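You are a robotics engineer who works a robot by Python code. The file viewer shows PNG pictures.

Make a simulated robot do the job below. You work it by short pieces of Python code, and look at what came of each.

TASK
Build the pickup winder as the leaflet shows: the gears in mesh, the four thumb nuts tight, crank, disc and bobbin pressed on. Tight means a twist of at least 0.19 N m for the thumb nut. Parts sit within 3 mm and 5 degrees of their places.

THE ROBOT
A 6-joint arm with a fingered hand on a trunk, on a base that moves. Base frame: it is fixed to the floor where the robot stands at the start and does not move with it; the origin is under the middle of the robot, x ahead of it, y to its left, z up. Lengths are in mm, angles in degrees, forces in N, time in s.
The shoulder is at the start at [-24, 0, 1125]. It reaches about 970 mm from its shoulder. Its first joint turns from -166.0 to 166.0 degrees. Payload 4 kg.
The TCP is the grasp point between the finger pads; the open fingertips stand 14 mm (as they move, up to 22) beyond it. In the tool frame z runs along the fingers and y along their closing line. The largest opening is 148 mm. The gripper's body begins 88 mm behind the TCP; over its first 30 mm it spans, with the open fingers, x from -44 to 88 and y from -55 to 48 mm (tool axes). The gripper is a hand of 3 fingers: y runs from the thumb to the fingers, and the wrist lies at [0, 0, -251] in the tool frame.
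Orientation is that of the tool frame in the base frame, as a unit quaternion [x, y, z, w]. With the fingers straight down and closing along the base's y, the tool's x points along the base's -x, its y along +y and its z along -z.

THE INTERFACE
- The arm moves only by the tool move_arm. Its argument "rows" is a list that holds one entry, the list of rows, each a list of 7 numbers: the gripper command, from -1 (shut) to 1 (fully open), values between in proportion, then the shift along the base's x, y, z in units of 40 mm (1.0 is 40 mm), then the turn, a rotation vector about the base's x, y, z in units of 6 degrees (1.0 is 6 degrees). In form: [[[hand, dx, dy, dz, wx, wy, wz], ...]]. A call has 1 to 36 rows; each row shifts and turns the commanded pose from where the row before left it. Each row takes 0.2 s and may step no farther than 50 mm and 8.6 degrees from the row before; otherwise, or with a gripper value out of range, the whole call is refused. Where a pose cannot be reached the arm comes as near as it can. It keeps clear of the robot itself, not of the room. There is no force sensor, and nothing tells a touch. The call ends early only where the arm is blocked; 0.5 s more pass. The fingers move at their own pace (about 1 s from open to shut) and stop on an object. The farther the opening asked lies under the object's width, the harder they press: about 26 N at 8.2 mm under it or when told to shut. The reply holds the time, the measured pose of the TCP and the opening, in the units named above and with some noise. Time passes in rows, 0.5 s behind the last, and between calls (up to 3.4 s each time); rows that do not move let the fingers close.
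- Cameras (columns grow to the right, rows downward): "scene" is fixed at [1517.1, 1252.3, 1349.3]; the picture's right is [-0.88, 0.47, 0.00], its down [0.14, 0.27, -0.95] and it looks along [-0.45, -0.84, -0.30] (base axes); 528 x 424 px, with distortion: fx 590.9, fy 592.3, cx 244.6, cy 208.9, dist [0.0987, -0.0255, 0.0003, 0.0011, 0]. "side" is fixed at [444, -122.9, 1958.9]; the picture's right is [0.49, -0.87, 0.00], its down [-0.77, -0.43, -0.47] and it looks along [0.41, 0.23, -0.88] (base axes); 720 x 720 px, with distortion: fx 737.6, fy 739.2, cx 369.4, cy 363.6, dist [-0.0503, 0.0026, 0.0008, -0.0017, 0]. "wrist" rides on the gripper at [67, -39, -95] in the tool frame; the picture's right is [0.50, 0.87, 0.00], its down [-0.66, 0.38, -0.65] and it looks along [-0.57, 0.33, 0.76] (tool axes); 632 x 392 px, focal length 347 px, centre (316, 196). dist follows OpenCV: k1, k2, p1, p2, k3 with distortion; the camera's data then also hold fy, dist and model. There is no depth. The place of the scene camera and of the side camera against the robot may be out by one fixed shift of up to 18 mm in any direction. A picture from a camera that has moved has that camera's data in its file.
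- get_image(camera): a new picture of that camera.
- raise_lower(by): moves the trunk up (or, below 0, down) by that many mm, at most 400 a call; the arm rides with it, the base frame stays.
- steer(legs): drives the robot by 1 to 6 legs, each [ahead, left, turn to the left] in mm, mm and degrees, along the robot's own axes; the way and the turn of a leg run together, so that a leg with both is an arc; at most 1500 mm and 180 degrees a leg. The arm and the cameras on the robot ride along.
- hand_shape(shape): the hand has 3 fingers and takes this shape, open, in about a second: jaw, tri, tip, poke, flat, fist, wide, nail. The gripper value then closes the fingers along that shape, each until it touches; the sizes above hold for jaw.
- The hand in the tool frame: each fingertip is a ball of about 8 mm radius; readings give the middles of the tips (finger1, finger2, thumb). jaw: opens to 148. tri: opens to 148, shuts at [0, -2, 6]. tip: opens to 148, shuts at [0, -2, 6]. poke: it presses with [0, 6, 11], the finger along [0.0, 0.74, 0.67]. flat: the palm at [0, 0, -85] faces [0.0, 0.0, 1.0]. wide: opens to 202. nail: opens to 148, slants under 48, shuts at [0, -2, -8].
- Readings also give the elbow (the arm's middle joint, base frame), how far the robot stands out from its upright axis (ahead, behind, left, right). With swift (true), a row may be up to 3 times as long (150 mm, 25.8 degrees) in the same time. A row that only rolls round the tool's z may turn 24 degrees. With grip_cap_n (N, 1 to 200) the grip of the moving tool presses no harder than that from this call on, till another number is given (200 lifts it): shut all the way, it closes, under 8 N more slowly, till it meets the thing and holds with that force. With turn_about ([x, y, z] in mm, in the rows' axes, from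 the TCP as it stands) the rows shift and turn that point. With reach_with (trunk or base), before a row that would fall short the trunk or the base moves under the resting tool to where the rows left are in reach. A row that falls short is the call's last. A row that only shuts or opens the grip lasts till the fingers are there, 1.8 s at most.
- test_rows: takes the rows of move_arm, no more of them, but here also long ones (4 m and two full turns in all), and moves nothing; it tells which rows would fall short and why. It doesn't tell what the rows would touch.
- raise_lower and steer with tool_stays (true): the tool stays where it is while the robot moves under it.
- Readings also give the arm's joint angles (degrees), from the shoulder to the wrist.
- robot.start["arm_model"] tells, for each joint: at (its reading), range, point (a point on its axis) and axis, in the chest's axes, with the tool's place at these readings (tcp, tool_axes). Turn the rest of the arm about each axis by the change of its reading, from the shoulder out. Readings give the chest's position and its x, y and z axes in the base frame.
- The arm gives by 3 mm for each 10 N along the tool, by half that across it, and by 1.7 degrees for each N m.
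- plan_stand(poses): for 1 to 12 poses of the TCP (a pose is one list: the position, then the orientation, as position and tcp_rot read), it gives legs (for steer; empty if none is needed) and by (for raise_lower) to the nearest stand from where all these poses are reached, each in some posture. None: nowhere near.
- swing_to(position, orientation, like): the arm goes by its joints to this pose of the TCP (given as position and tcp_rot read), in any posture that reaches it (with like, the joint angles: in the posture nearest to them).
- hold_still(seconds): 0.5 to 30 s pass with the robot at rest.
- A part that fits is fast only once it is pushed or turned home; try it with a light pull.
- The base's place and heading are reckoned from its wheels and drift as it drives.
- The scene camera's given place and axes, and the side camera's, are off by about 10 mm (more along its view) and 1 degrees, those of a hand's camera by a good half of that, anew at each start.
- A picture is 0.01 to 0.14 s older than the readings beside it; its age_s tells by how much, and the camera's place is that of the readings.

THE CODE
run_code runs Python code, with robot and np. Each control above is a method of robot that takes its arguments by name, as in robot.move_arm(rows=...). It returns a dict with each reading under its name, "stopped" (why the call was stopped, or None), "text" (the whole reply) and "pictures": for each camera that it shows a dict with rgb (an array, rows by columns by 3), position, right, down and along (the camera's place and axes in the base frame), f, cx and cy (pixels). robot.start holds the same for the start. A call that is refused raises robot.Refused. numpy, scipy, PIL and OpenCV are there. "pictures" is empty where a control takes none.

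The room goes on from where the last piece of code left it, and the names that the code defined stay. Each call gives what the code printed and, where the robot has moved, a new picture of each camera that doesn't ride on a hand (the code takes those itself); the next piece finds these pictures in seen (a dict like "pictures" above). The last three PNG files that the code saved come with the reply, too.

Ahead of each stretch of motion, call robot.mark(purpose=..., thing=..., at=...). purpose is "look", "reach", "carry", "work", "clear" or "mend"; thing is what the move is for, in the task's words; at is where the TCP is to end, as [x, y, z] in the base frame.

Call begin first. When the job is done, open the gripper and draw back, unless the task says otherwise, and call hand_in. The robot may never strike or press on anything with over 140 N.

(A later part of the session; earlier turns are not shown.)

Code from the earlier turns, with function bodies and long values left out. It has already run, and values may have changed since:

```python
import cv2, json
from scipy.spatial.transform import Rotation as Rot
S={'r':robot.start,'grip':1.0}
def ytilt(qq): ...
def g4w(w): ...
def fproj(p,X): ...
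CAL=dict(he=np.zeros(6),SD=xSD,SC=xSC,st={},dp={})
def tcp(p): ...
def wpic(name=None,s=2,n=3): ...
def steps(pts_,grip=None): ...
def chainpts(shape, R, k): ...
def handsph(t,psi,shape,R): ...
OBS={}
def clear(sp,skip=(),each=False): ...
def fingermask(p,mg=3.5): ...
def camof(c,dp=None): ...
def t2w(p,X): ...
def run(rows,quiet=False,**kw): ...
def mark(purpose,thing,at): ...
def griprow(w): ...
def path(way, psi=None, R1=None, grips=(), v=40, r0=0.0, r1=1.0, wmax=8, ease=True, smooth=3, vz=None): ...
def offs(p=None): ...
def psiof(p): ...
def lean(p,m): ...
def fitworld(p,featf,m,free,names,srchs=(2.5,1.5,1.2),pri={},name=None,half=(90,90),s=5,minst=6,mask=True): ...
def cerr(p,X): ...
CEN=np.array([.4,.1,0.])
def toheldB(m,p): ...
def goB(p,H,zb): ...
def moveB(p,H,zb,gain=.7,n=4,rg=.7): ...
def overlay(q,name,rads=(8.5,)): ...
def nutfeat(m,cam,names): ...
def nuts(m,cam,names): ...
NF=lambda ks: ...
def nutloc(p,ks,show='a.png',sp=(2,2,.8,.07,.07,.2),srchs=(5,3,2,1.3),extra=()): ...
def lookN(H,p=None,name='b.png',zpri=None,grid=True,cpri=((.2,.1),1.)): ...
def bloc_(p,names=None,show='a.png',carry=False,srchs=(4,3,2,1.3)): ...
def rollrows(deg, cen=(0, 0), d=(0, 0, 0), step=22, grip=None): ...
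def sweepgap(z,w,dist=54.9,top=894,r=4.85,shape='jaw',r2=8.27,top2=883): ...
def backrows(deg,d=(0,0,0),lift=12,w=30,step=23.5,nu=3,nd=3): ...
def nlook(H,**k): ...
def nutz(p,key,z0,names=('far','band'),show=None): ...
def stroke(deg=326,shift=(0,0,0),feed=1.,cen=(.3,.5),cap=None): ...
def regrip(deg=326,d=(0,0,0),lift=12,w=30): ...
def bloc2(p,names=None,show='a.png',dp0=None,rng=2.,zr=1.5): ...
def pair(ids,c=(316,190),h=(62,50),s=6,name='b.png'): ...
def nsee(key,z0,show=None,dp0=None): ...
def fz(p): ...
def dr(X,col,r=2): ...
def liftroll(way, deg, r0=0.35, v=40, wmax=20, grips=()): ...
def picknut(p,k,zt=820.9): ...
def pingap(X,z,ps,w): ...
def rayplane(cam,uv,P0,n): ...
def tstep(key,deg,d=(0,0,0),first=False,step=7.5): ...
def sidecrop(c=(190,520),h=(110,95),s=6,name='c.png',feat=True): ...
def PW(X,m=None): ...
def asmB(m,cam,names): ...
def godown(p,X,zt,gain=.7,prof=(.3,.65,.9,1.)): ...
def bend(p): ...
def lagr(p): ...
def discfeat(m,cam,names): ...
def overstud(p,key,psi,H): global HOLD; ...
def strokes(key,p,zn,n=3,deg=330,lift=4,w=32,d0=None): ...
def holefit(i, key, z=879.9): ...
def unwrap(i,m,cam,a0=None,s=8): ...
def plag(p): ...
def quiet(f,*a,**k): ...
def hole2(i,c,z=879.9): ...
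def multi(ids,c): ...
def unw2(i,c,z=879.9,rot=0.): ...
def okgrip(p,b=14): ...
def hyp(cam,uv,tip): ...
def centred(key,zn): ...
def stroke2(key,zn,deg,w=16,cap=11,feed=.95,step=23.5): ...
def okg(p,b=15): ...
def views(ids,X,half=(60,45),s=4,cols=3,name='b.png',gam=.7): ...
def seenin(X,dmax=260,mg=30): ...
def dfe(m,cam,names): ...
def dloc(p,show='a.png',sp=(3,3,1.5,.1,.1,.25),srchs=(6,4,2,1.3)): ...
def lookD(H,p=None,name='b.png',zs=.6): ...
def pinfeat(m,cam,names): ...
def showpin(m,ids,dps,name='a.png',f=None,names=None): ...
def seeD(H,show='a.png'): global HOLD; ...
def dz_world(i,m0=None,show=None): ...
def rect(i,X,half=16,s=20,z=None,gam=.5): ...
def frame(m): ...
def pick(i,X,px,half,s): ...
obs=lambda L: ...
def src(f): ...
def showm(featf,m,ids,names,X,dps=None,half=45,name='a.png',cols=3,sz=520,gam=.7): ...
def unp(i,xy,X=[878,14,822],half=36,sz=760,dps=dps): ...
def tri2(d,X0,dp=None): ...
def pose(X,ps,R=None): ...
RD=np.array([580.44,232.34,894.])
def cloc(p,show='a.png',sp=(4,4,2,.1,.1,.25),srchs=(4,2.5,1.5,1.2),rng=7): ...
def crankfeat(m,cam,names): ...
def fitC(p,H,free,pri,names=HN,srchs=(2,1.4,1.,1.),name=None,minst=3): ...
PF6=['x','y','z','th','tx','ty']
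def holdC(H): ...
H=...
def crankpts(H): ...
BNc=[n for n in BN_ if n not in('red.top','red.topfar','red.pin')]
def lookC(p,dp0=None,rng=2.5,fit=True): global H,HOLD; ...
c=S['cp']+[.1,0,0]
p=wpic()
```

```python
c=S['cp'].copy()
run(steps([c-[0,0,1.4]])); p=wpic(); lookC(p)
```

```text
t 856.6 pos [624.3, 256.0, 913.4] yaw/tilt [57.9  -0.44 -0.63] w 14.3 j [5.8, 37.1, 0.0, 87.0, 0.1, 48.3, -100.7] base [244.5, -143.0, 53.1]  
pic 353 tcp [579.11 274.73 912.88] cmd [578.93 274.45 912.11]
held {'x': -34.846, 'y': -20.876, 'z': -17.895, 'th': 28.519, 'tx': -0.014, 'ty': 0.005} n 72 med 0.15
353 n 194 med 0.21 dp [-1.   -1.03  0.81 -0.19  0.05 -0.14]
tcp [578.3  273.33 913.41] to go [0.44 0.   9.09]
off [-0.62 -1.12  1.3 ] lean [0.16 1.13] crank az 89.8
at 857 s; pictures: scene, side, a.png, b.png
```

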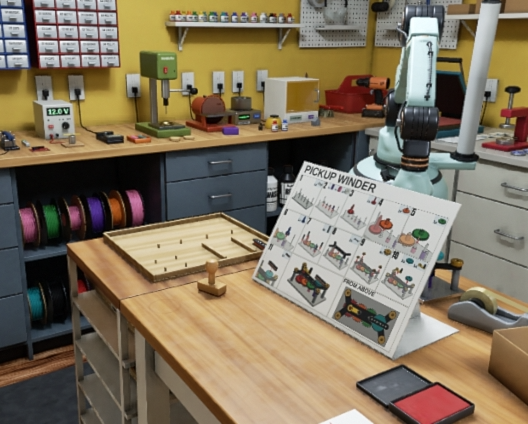

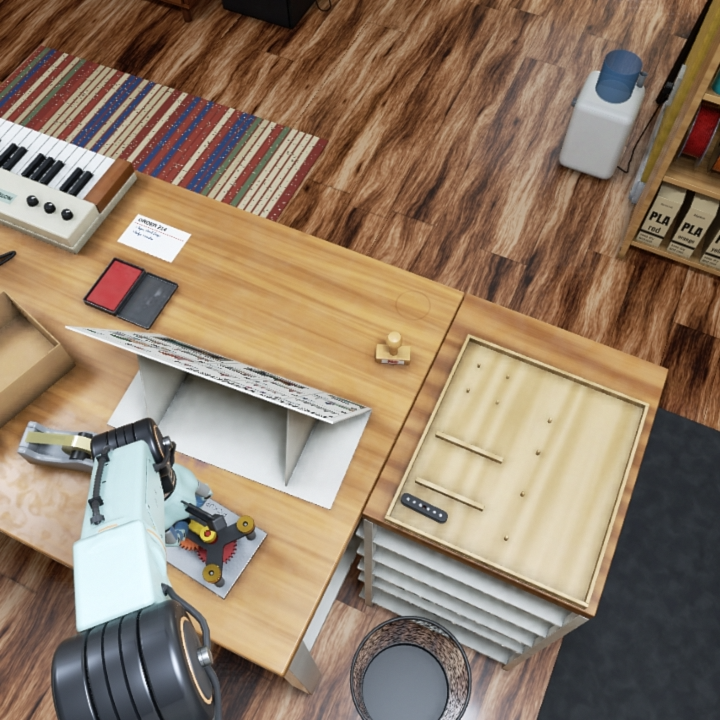

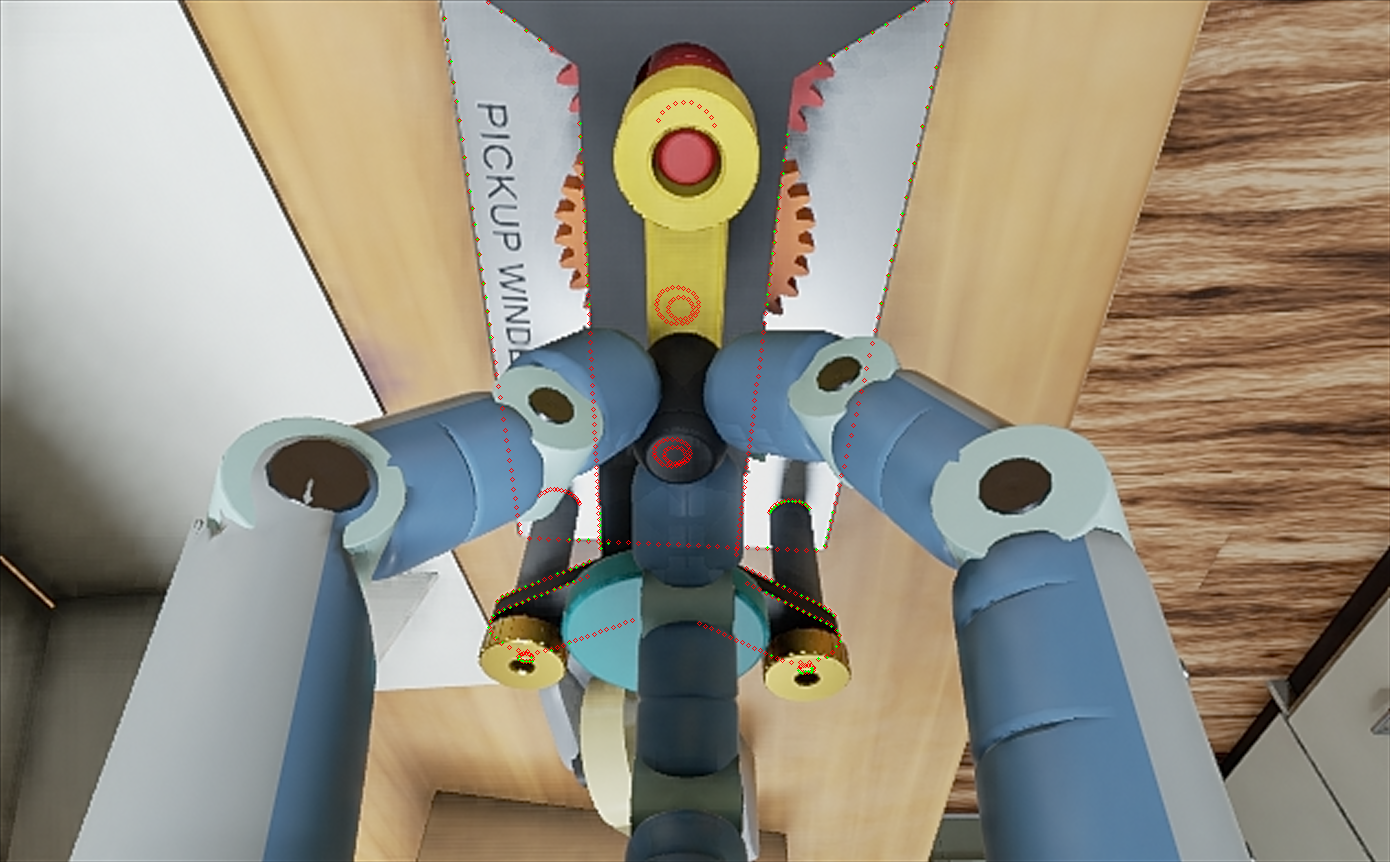

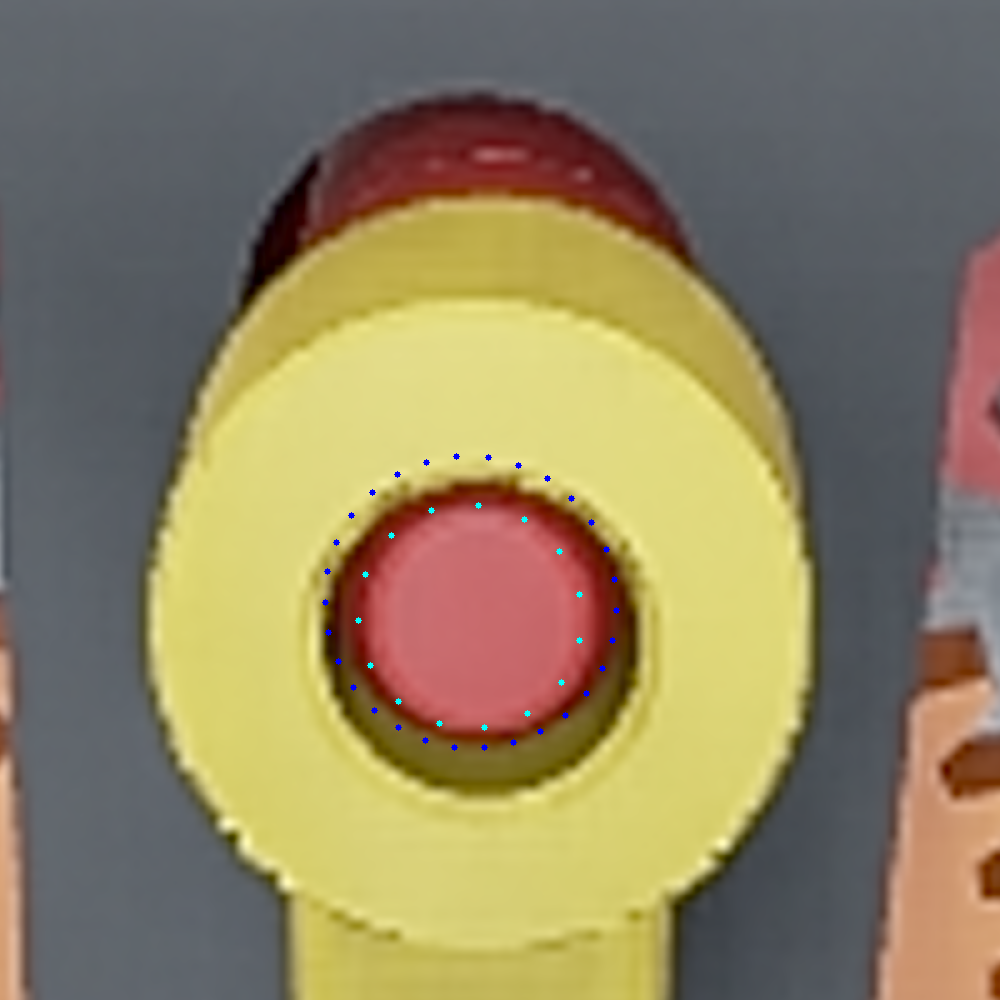

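```python
KW=t2w(p,frame(H)[0]+frame(H)[1]@[H['L'],0,H['hk']]); RW=t2w(p,frame(H)[0]); print(KW,RW)
O=lambda a,b,r,z:[(np.array(a[:2],float),np.array(b[:2],float),r,z,z)]
OBS['knob']=O(KW,KW,7.6,KW[2]); OBS['ring']=O(RW,RW,11.3,RW[2]); OBS['carm']=O(RW,KW,7,RW[2]-5.7)
only=lambda *k:[n for n in OBS if n not in k]
def chk(rows,keys,R,off=None,shape='jaw'):
    c=S['cp']+(offs() if off is None else off); ps=ytilt(S['cR'].as_quat())[0]; out=[]
    for w in rows:
        for s_ in(.5,1):
            out.append(clear(handsph(c+np.array(w[1:4])*40*s_,ps+w[6]*6*s_,shape,R),skip=only(*keys)))
        c=c+np.array(w[1:4])*40; ps+=w[6]*6
    print(np.round(out,1))
o=offs(p); ps=0.; c=Rot.from_euler('z',ps,degrees=True).apply(CEN); T=np.array([RD[0]-c[0],RD[1]-c[1],914.])-o*[.5,.5,1]
c=S['cp'].copy()
way=[c+[0,0,22],[c[0],c[1]-16,c[2]+30],[T[0],T[1]+4,T[2]+18],T]
sv=S['grip']; S['grip']=g4w(38); rows=path(way,psi=ps,v=16,r0=.08,r1=.75); S['grip']=sv; print(len(rows)); chk(rows,('knob','ring','carm'),27)
print(clear(handsph([RD[0],RD[1],897],0,'jaw',27),skip=only('knob','ring','carm'),each=True),clear(handsph([RD[0],RD[1],895],0,'jaw',17),skip=only('knob','carm'),each=True))
```

```text
[580.23 274.22 916.16] [580.03 232.56 895.94]
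13
[11.  11.  11.1 11.4 11.9 12.4 12.7 13.4 13.4 13.9 13.5 13.7 13.1 13.1 12.7 12.8 13.  14.  15.  16.5 17.1 18.3 18.4 16.8 14.8 13. ]
{'ring': np.float64(8.3), 'carm': np.float64(8.9), 'knob': np.float64(19.6)} {'carm': np.float64(0.0), 'knob': np.float64(18.6)}
at 857 s; pictures: none, as the robot has not moved
```

```python
mark('reach','crank',[T[0],T[1],897.5])
run(griprow(38)); q=wpic('b.png')
run(path(way,psi=ps,v=16,r0=.08,r1=.75)); p=wpic()
CW=dict(H,x=RD[0],y=RD[1],z=896.,th=89.5,tx=0.,ty=0.)
def lookW(p,dp0=None,rng=2.5,free=('x','y','z','th'),names=None,mask=True):
    global CW
    u=fproj(camof(p['id'],CAL['dp'].get(p['id']-1,np.zeros(6))),crankpts(CW)); fingermask(p); m0=p['mask'].copy(); m=np.zeros((392,632),np.uint8); cv2.fillConvexPoly(m,cv2.convexHull(u.astype(np.int32)),1); p['mask']=m0|(cv2.dilate(m,np.ones((5,5),np.uint8))>0)
    bloc2(p,names=BNc,dp0=dp0,rng=rng,show='a.png'); p['mask']=m0
    CW=fitworld(p,crankfeat,CW,list(free),names or ['c.face','c.far','c.hole','c.holet','c.bot','k.all','k.side','k.ft','a.l','a.r','a.b'],pri=dict(x=.25,y=.25,z=2,tx=.03,ty=.03),name='c.png',half=(130,90),s=5)
    print('tcp',tcp(p)[0],'off',offs(p),'psi %.1f'%psiof(p)); cerr(p,RD)
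lookW(p,rng=3.5)
```

```text
t 857.7 pos [624.2, 256.1, 913.2] yaw/tilt [57.9  -0.33 -0.58] w 39.1 j [5.8, 37.1, 0.0, 87.1, 0.2, 48.3, -100.7] base [244.5, -143.0, 53.1]  
pic 354 tcp [578.67 274.53 912.53] cmd [578.93 274.45 912.11]
t 860.8 pos [623.6, 213.5, 911.8] yaw/tilt [-3.55  0.59  0.44] w 38.1 j [9.5, 33.5, 0.0, 94.8, 2.9, 44.2, -45.0] base [244.5, -143.0, 53.1]  
pic 355 tcp [580.83 231.96 911.06] cmd [580.35 232.8  912.7 ]
355 n 156 med 0.13 dp [-0.93  0.68  0.41 -0.12  0.18 -0.16]
fit {'x': 579.82, 'y': 232.79, 'z': 896.12, 'th': 88.78} n 57 med 0.37
tcp [579.7  232.15 911.15] off [-0.65 -0.65 -1.54] psi -0.2
centre error [0.34 0.09]
at 861 s; pictures: scene, side, b.png, a.png, c.png
```

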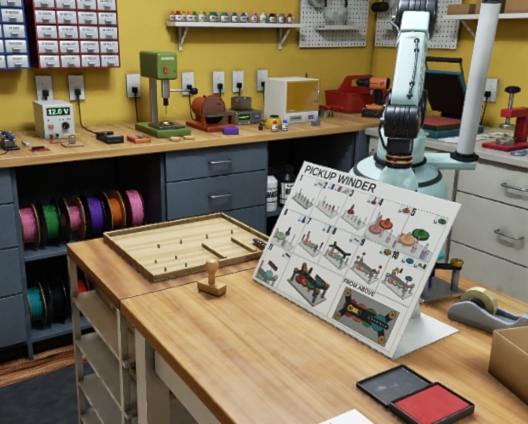

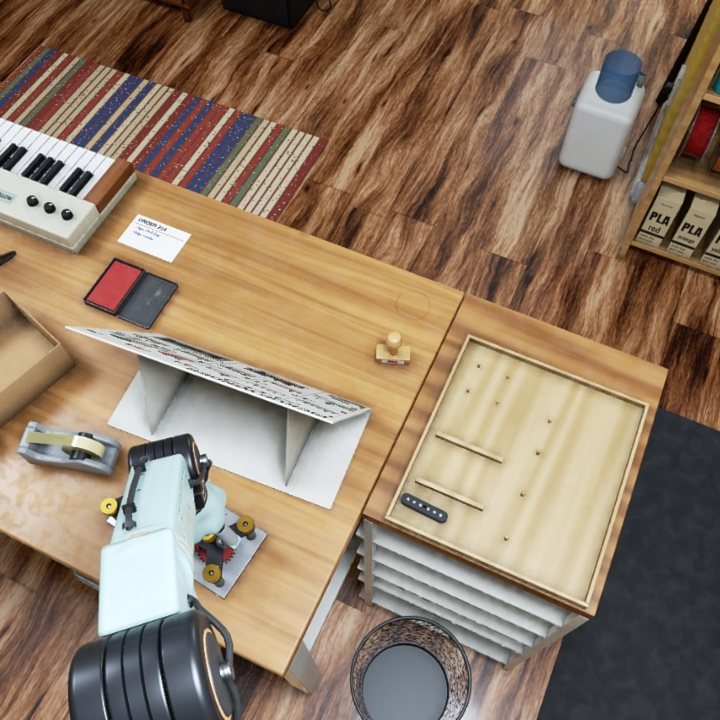

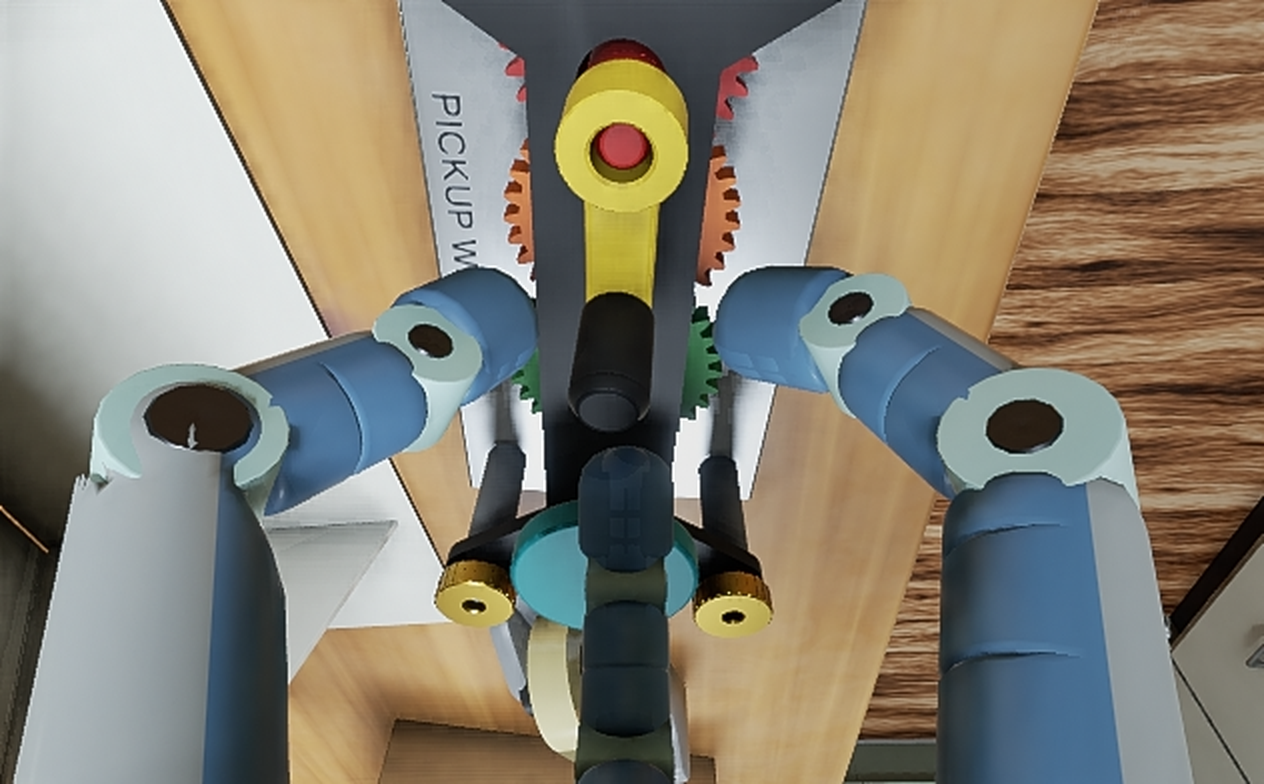

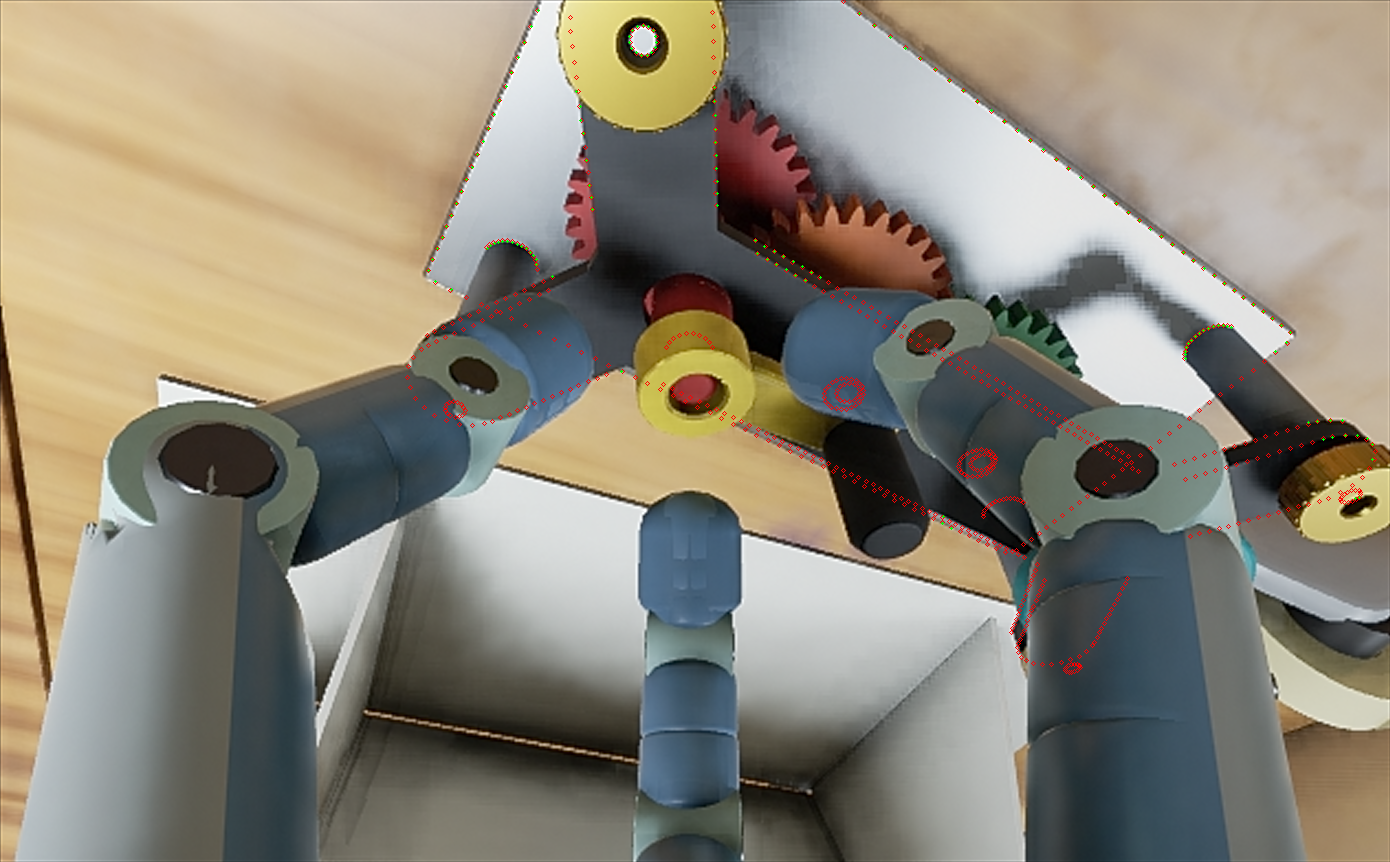

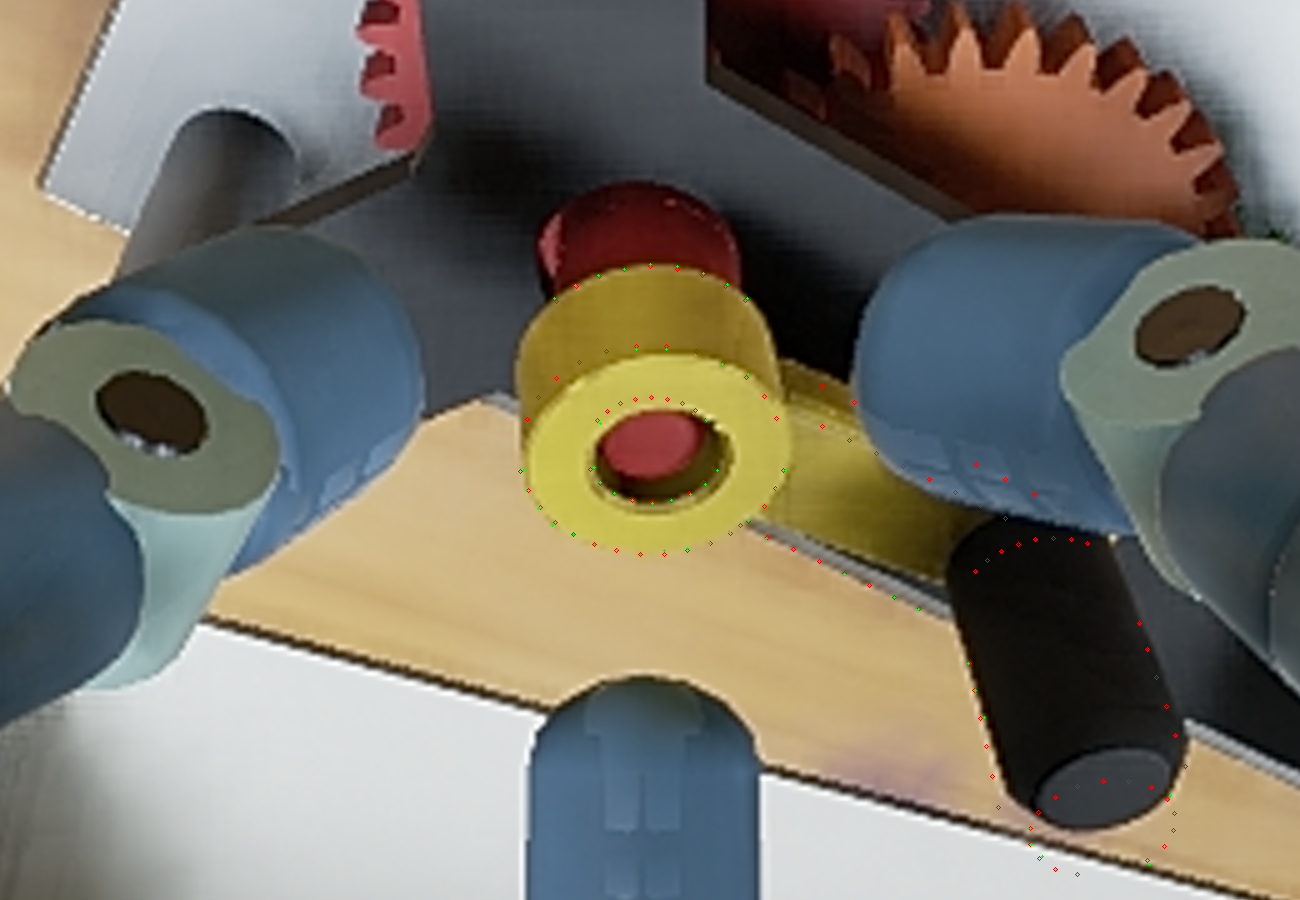

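```python
NW=['c.face','c.far','c.hole','c.holet','c.bot','k.all','k.side','a.l','a.r','a.b']
CW.update(x=RD[0],y=RD[1]+.5,z=896.5,ty=-.12,tx=0.,th=90.)
CW=fitworld(p,crankfeat,CW,['x','y','z','th','tx','ty'],NW,srchs=(4,3,2,1.3),pri=dict(x=.5,y=.5,z=2,tx=.1,ty=.1),name='c.png',half=(130,90),s=5)
print(CW['tx'],CW['ty'])
Hq=fitC(q,dict(H,tx=-.1,ty=-.04,z=-18.),PF6,dict(z=2,tx=.1,ty=.1),srchs=(4,3,2,1.3),name='b.png'); print(lean(q,Hq))
print(chainpts('jaw',8,0).round(1))
```

```text
fit {'x': 579.58, 'y': 233.25, 'z': 896.5, 'th': 87.03, 'tx': -0.01, 'ty': -0.15} n 84 med 0.32
-0.007171195487349647 -0.15377867301190584
held {'x': -34.37, 'y': -21.021, 'z': -16.24, 'th': 27.19, 'tx': -0.132, 'ty': -0.047} n 85 med 0.29
[0.76 8.21]
[[ 11.1   4.2  10. ]
 [ 15.3   0.7  10. ]
 [ 19.8  -3.3  10. ]
 [ 25.6  -8.9  10. ]
 [ 29.  -16.7  10. ]
 [ 32.5 -24.4  10. ]
 [ 35.9 -32.1  10. ]
 [ 39.4 -39.8  12.5]
 [ 38.6 -53.2  11.5]
 [ 37.8 -66.6  11.5]
 [ 37.  -80.   11.5]
 [ 36.2 -93.4  11.5]]
at 861 s; pictures: c.png, b.png
```

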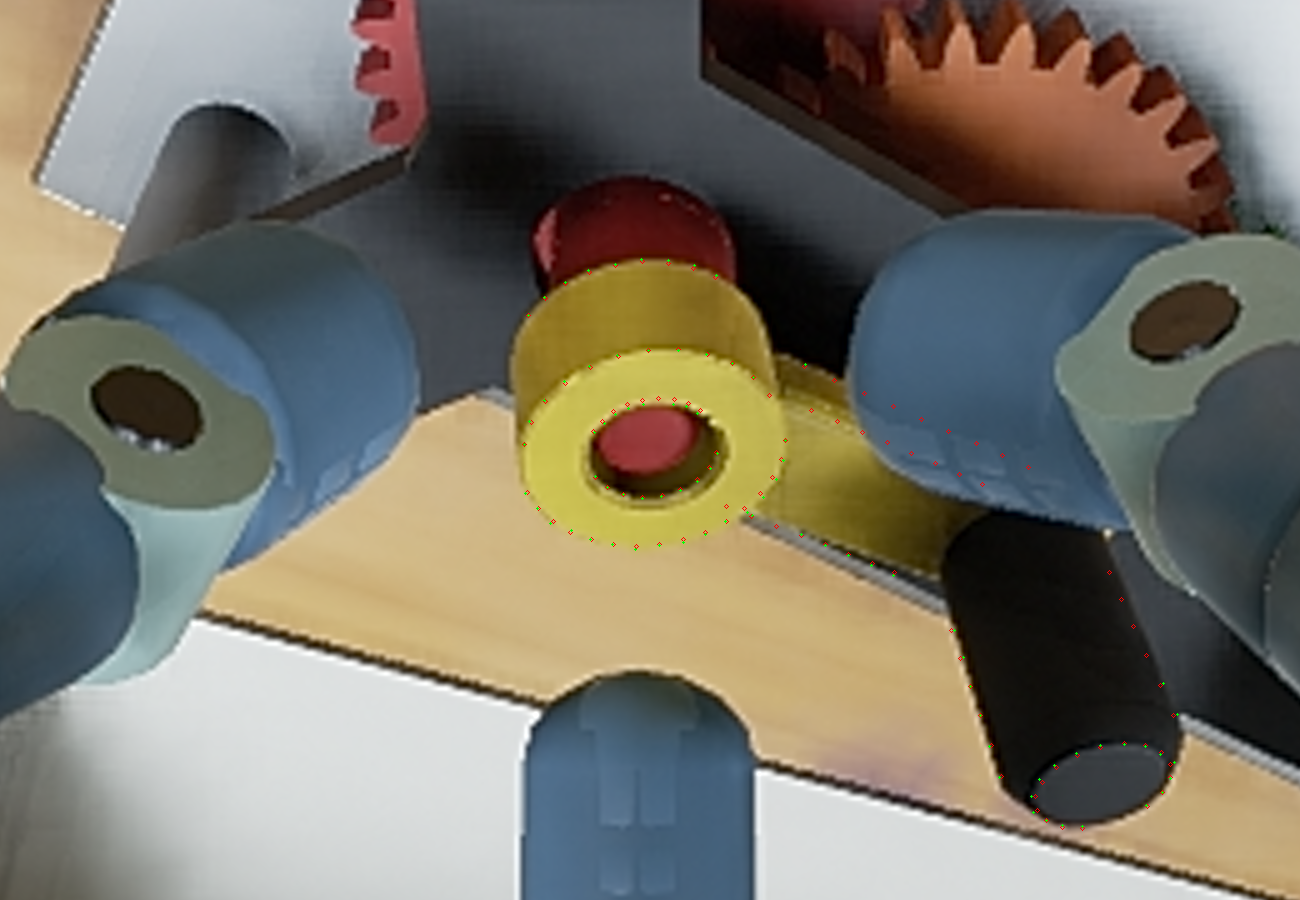

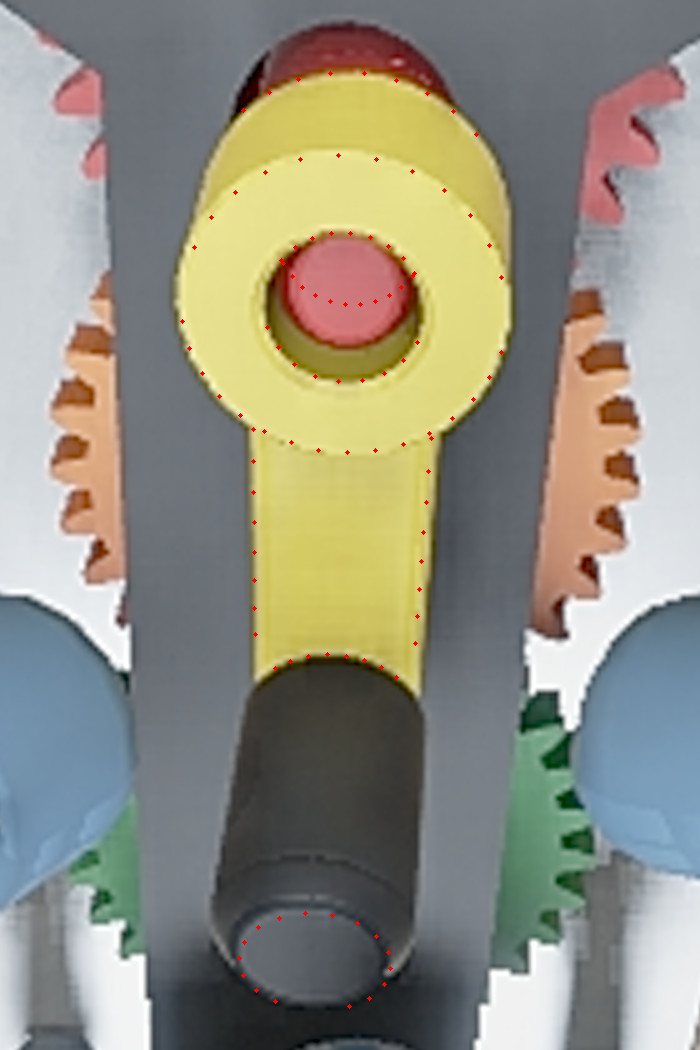

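```python
mark('work','crank',[RD[0],RD[1],908.5])
c=S['cp'].copy()
run(steps([c+[0,0,5.]])+[[-1.,.1/40,0,0,0,0,0],[-1.,0,0,0,0,0,0]],grip_cap_n=20); p=wpic(); fz(p); print(p['r']['fingertips'])
def lookW(p,dp0=None,rng=2.5,free=('x','y','z','th','tx','ty'),names=None,srchs=(3,2,1.3),zr=1.5):
    global CW
    u=fproj(camof(p['id'],CAL['dp'].get(p['id']-1,np.zeros(6))),crankpts(CW)); fingermask(p); m0=p['mask'].copy(); m=np.zeros((392,632),np.uint8); cv2.fillConvexPoly(m,cv2.convexHull(u.astype(np.int32)),1); p['mask']=m0|(cv2.dilate(m,np.ones((5,5),np.uint8))>0)
    bloc2(p,names=BNc,dp0=dp0,rng=rng,show=None,zr=zr); p['mask']=m0
    CW=fitworld(p,crankfeat,CW,list(free),names or NW,srchs=srchs,pri=dict(x=.25,y=.4,z=2,tx=.05,ty=.1),name='c.png',half=(130,100),s=5)
    print('tcp',tcp(p)[0],'off',offs(p),'psi %.1f'%psiof(p),'droop %.1f side %.1f'%(-np.degrees(CW['ty']),np.degrees(CW['tx']))); cerr(p,RD)
lookW(p)
```

```text
t 862.9 pos [624.6, 214.1, 917.0] yaw/tilt [-3.55  0.59  0.44] w 0.0 j [9.6, 32.9, 0.0, 94.6, 2.9, 44.9, -45.0] base [244.5, -143.0, 53.1]  
pic 356 tcp [581.58 232.36 917.33] cmd [580.45 232.8  917.7 ]
finger az [27.4, 144.2, -96.3] R [5.9, 6.2, 6.3] lag by reading -0.03
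[[5.2, 2.7, 6.0], [-5.0, 3.6, 6.5], [-0.7, -6.3, 5.4]]
356 n 309 med 0.15 dp [-1.13  0.38  0.46 -0.14  0.19 -0.06]
fit {'x': 579.56, 'y': 233.32, 'z': 896.9, 'th': 87.03, 'tx': -0.08, 'ty': -0.18} n 11 med 0.18
tcp [580.16 232.33 917.44] off [-0.29 -0.47 -0.26] psi -0.1 droop 10.6 side -4.5
centre error [-0.12 -0.09]
at 863 s; pictures: scene, side, c.png
```

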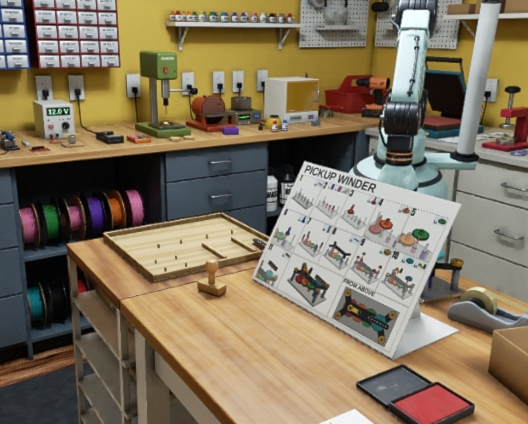

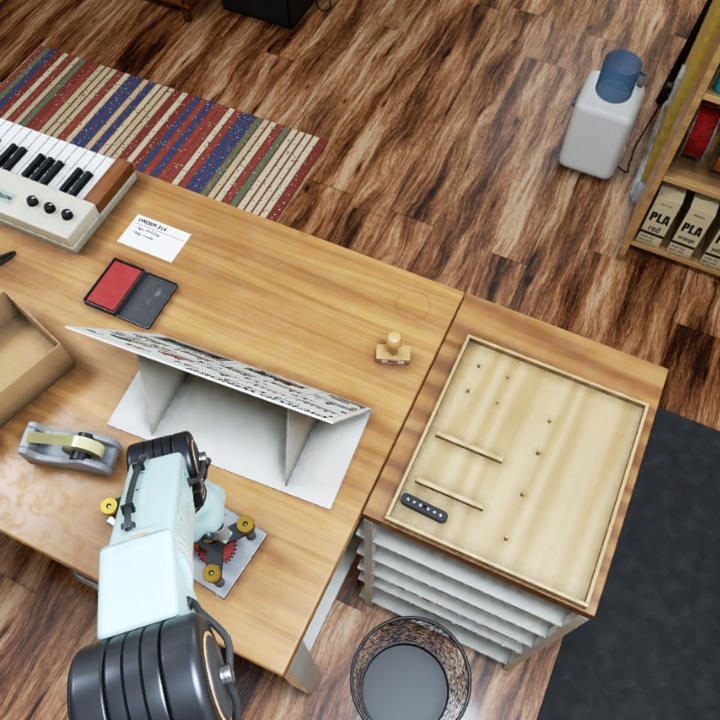

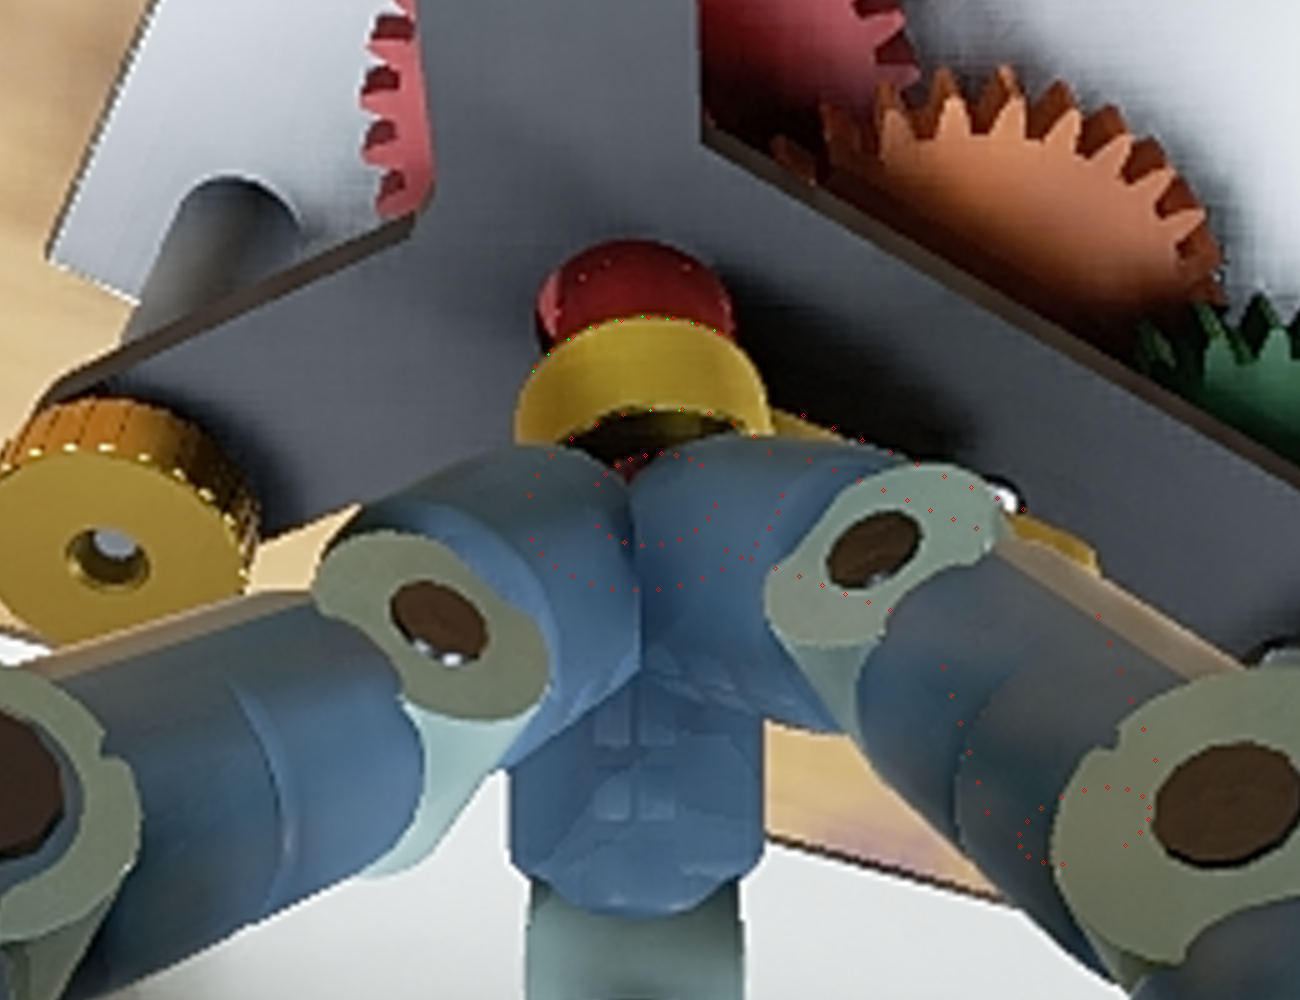

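```python
c=S['cp']+[0,-.3,0]
run(steps([c-[0,0,d] for d in (2.5,4.5,6,7.5,9,10.5,12,13)])); p=wpic(); fz(p); print(p['r']['fingertips'])
CW.update(x=RD[0]-.3,y=RD[1],z=895.,tx=0.,ty=-.02); lookW(p,free=('z',),names=['c.bot'],srchs=(4,2))
```

```text
t 864.7 pos [623.8, 213.0, 909.9] yaw/tilt [-3.55  0.69  0.21] w 0.0 j [9.5, 33.6, 0.0, 95.0, 2.9, 43.7, -45.0] base [244.5, -143.0, 53.1]  
pic 357 tcp [580.77 231.42 909.67] cmd [580.45 232.5  904.7 ]
finger az [21.4, 154.4, -91.6] R [5.5, 5.1, 7.1] lag by reading -0.03
[[5.1, 2.0, 6.3], [-4.6, 2.2, 5.8], [-0.2, -7.1, 5.8]]
357 n 305 med 0.15 dp [-1.19  0.82  0.62 -0.15  0.13 -0.14]
fit {'z': 893.74} n 9 med 0.15
tcp [579.42 231.73 910.02] off [-1.03 -0.77  5.32] psi -0.2 droop 1.1 side 0.0
centre error [0.62 0.51]
at 865 s; pictures: scene, side, c.png
```

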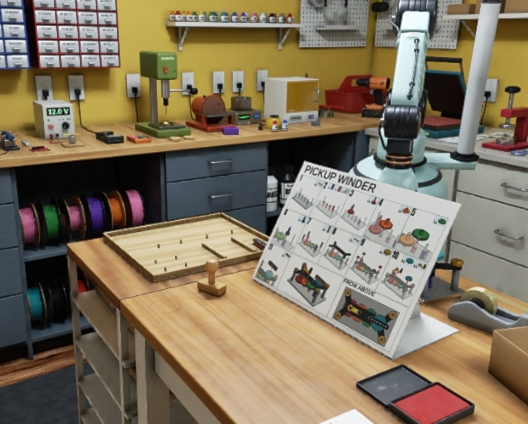

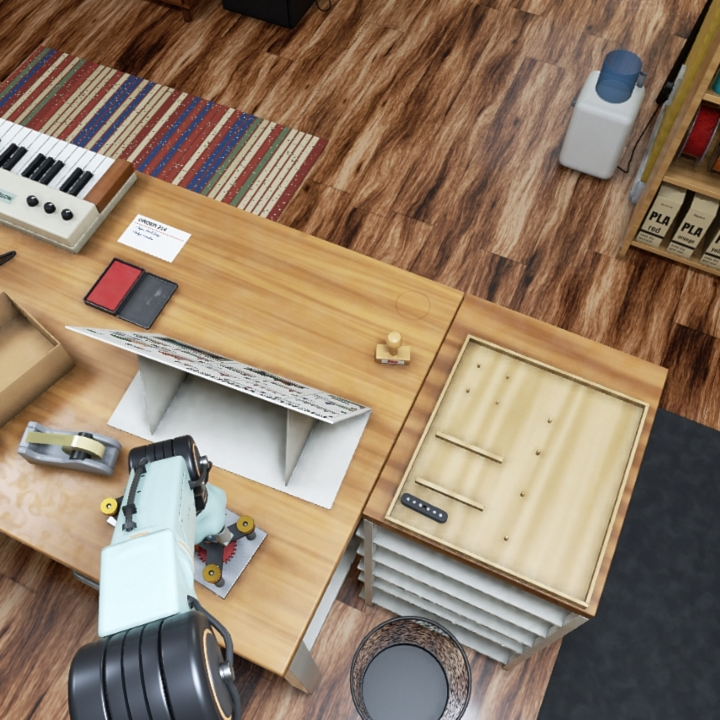

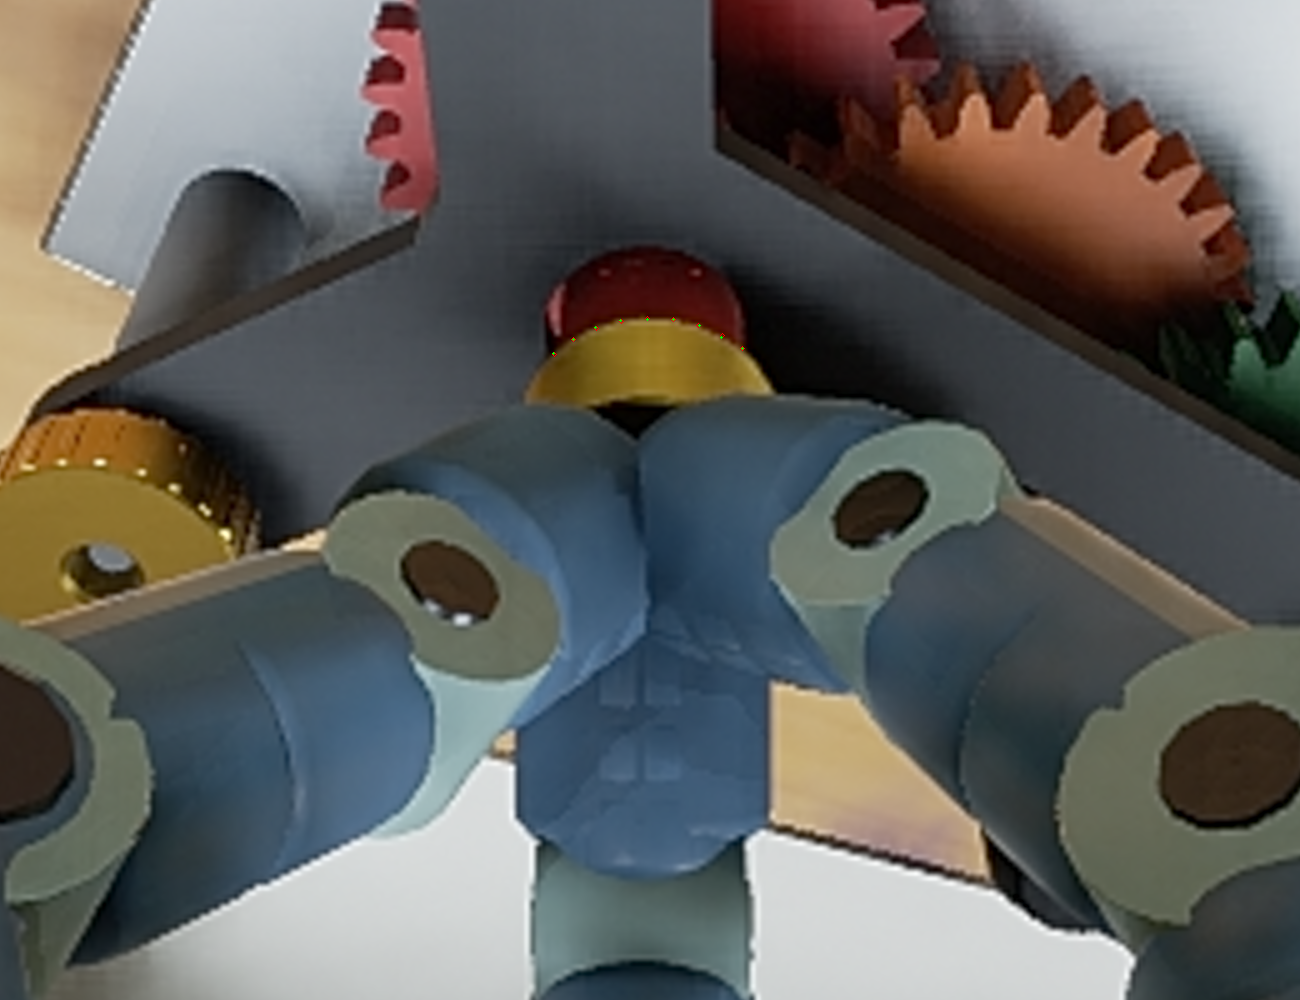

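```python
c=S['cp']+[.3,.2,0]
run(steps([c-[0,0,d] for d in (2,4,6,8,9)])); p=wpic(); fz(p); print(p['r']['fingertips'])
lookW(p,free=('z',),names=['c.bot'],srchs=(4,2))
```

```text
t 865.8 pos [624.1, 213.3, 909.5] yaw/tilt [-3.44  0.8  -0.02] w 0.0 j [9.5, 33.8, 0.0, 94.8, 2.8, 43.5, -44.9] base [244.5, -143.0, 53.1]  
pic 358 tcp [580.89 231.69 908.89] cmd [580.75 232.7  895.7 ]
finger az [21.4, 154.4, -91.6] R [5.5, 5.1, 7.1] lag by reading 0.08
[[5.1, 2.0, 6.3], [-4.6, 2.2, 5.8], [-0.2, -7.1, 5.8]]
358 n 312 med 0.15 dp [-1.05  0.9   1.03 -0.14  0.15 -0.14]
fit {'z': 894.24} n 9 med 0.26
tcp [579.67 232.1  909.64] off [-1.08 -0.6  13.94] psi -0.2 droop 1.1 side 0.0
centre error [0.37 0.14]
at 866 s; pictures: scene, side, c.png
```

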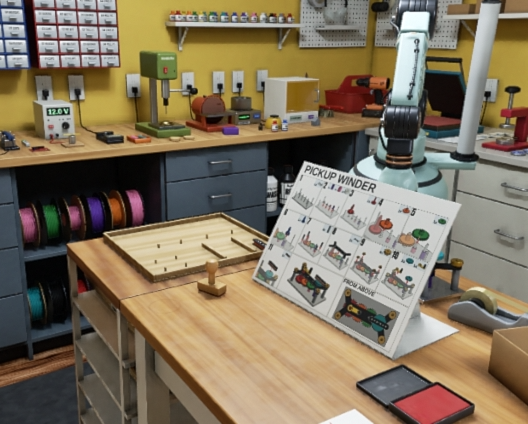

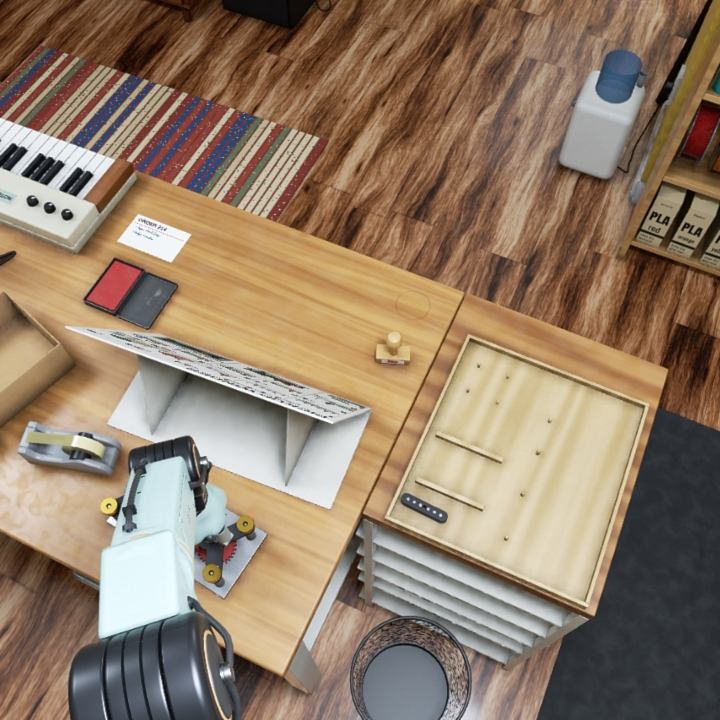

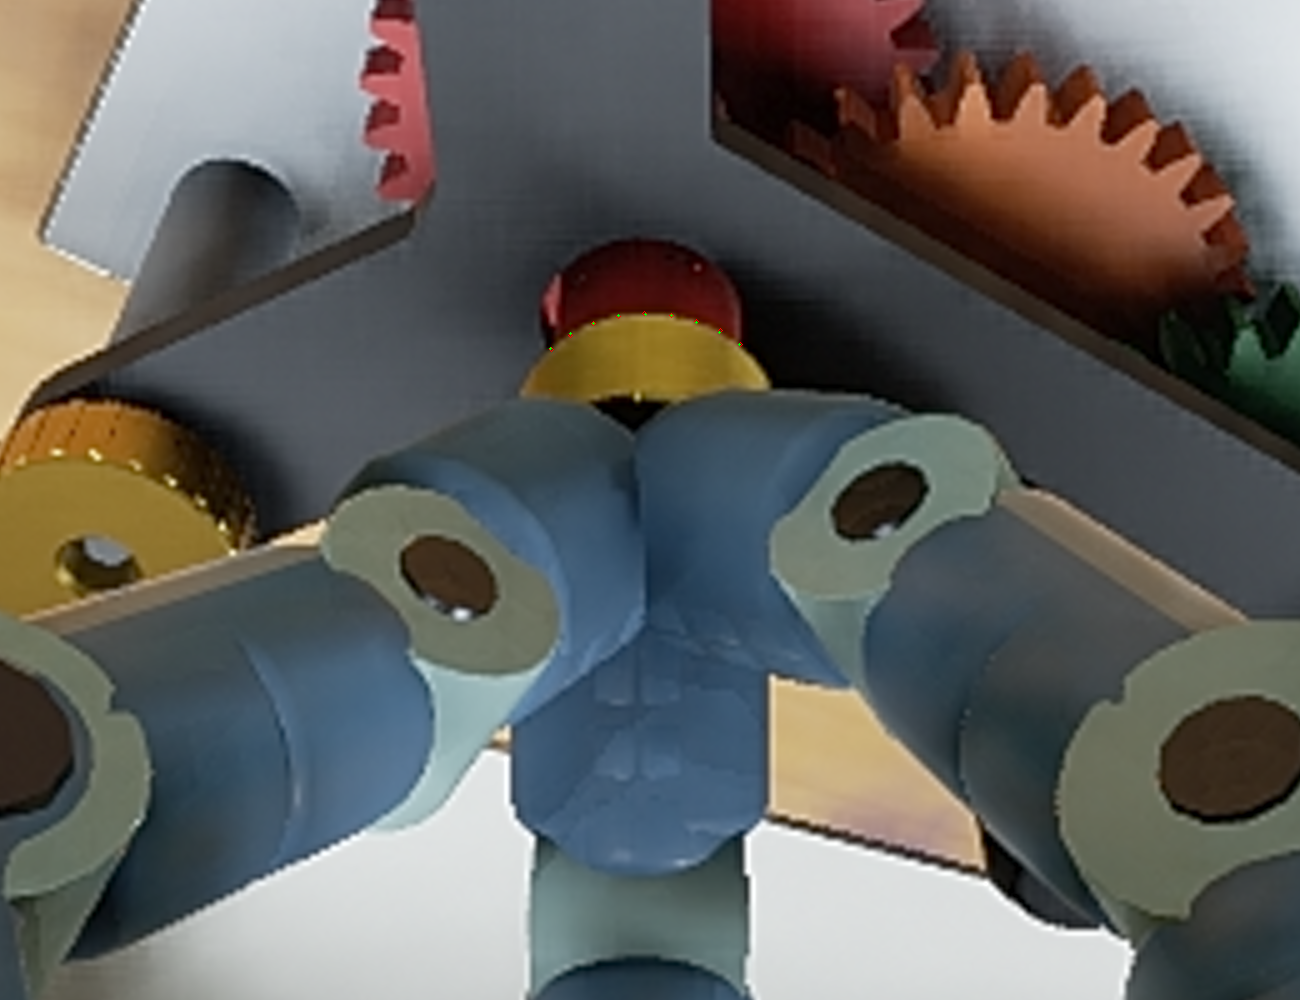

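```python
c=S['cp'].copy(); mark('clear','crank',[c[0],c[1]-4,934])
run(path([[c[0],c[1],916],[c[0],c[1]-4,934]],v=14,grips=[(.55,46)])); p=wpic('a.png')
CW.update(x=RD[0]-.3,y=RD[1],z=894.2,tx=0.,ty=0.,th=87.5); lookW(p,srchs=(4,3,2,1.3))
```

```text
t 867.1 pos [623.6, 210.8, 934.6] yaw/tilt [-3.44  0.59  0.44] w 37.2 j [9.8, 31.0, 0.0, 94.8, 2.9, 46.7, -45.2] base [244.5, -143.0, 53.1]  
pic 359 tcp [580.62 229.06 934.86] cmd [580.75 228.7  934.  ]
359 n 200 med 0.13 dp [-0.24  0.56  0.76 -0.14  0.08 -0.17]
fit {'x': 579.87, 'y': 232.42, 'z': 895.73, 'th': 87.51, 'tx': 0.0, 'ty': -0.03} n 67 med 0.36
tcp [580.35 229.15 935.43] off [-0.4   0.45  1.43] psi -0.1 droop 1.5 side 0.2
centre error [-0.31  3.09]
at 867 s; pictures: scene, side, a.png, c.png
```

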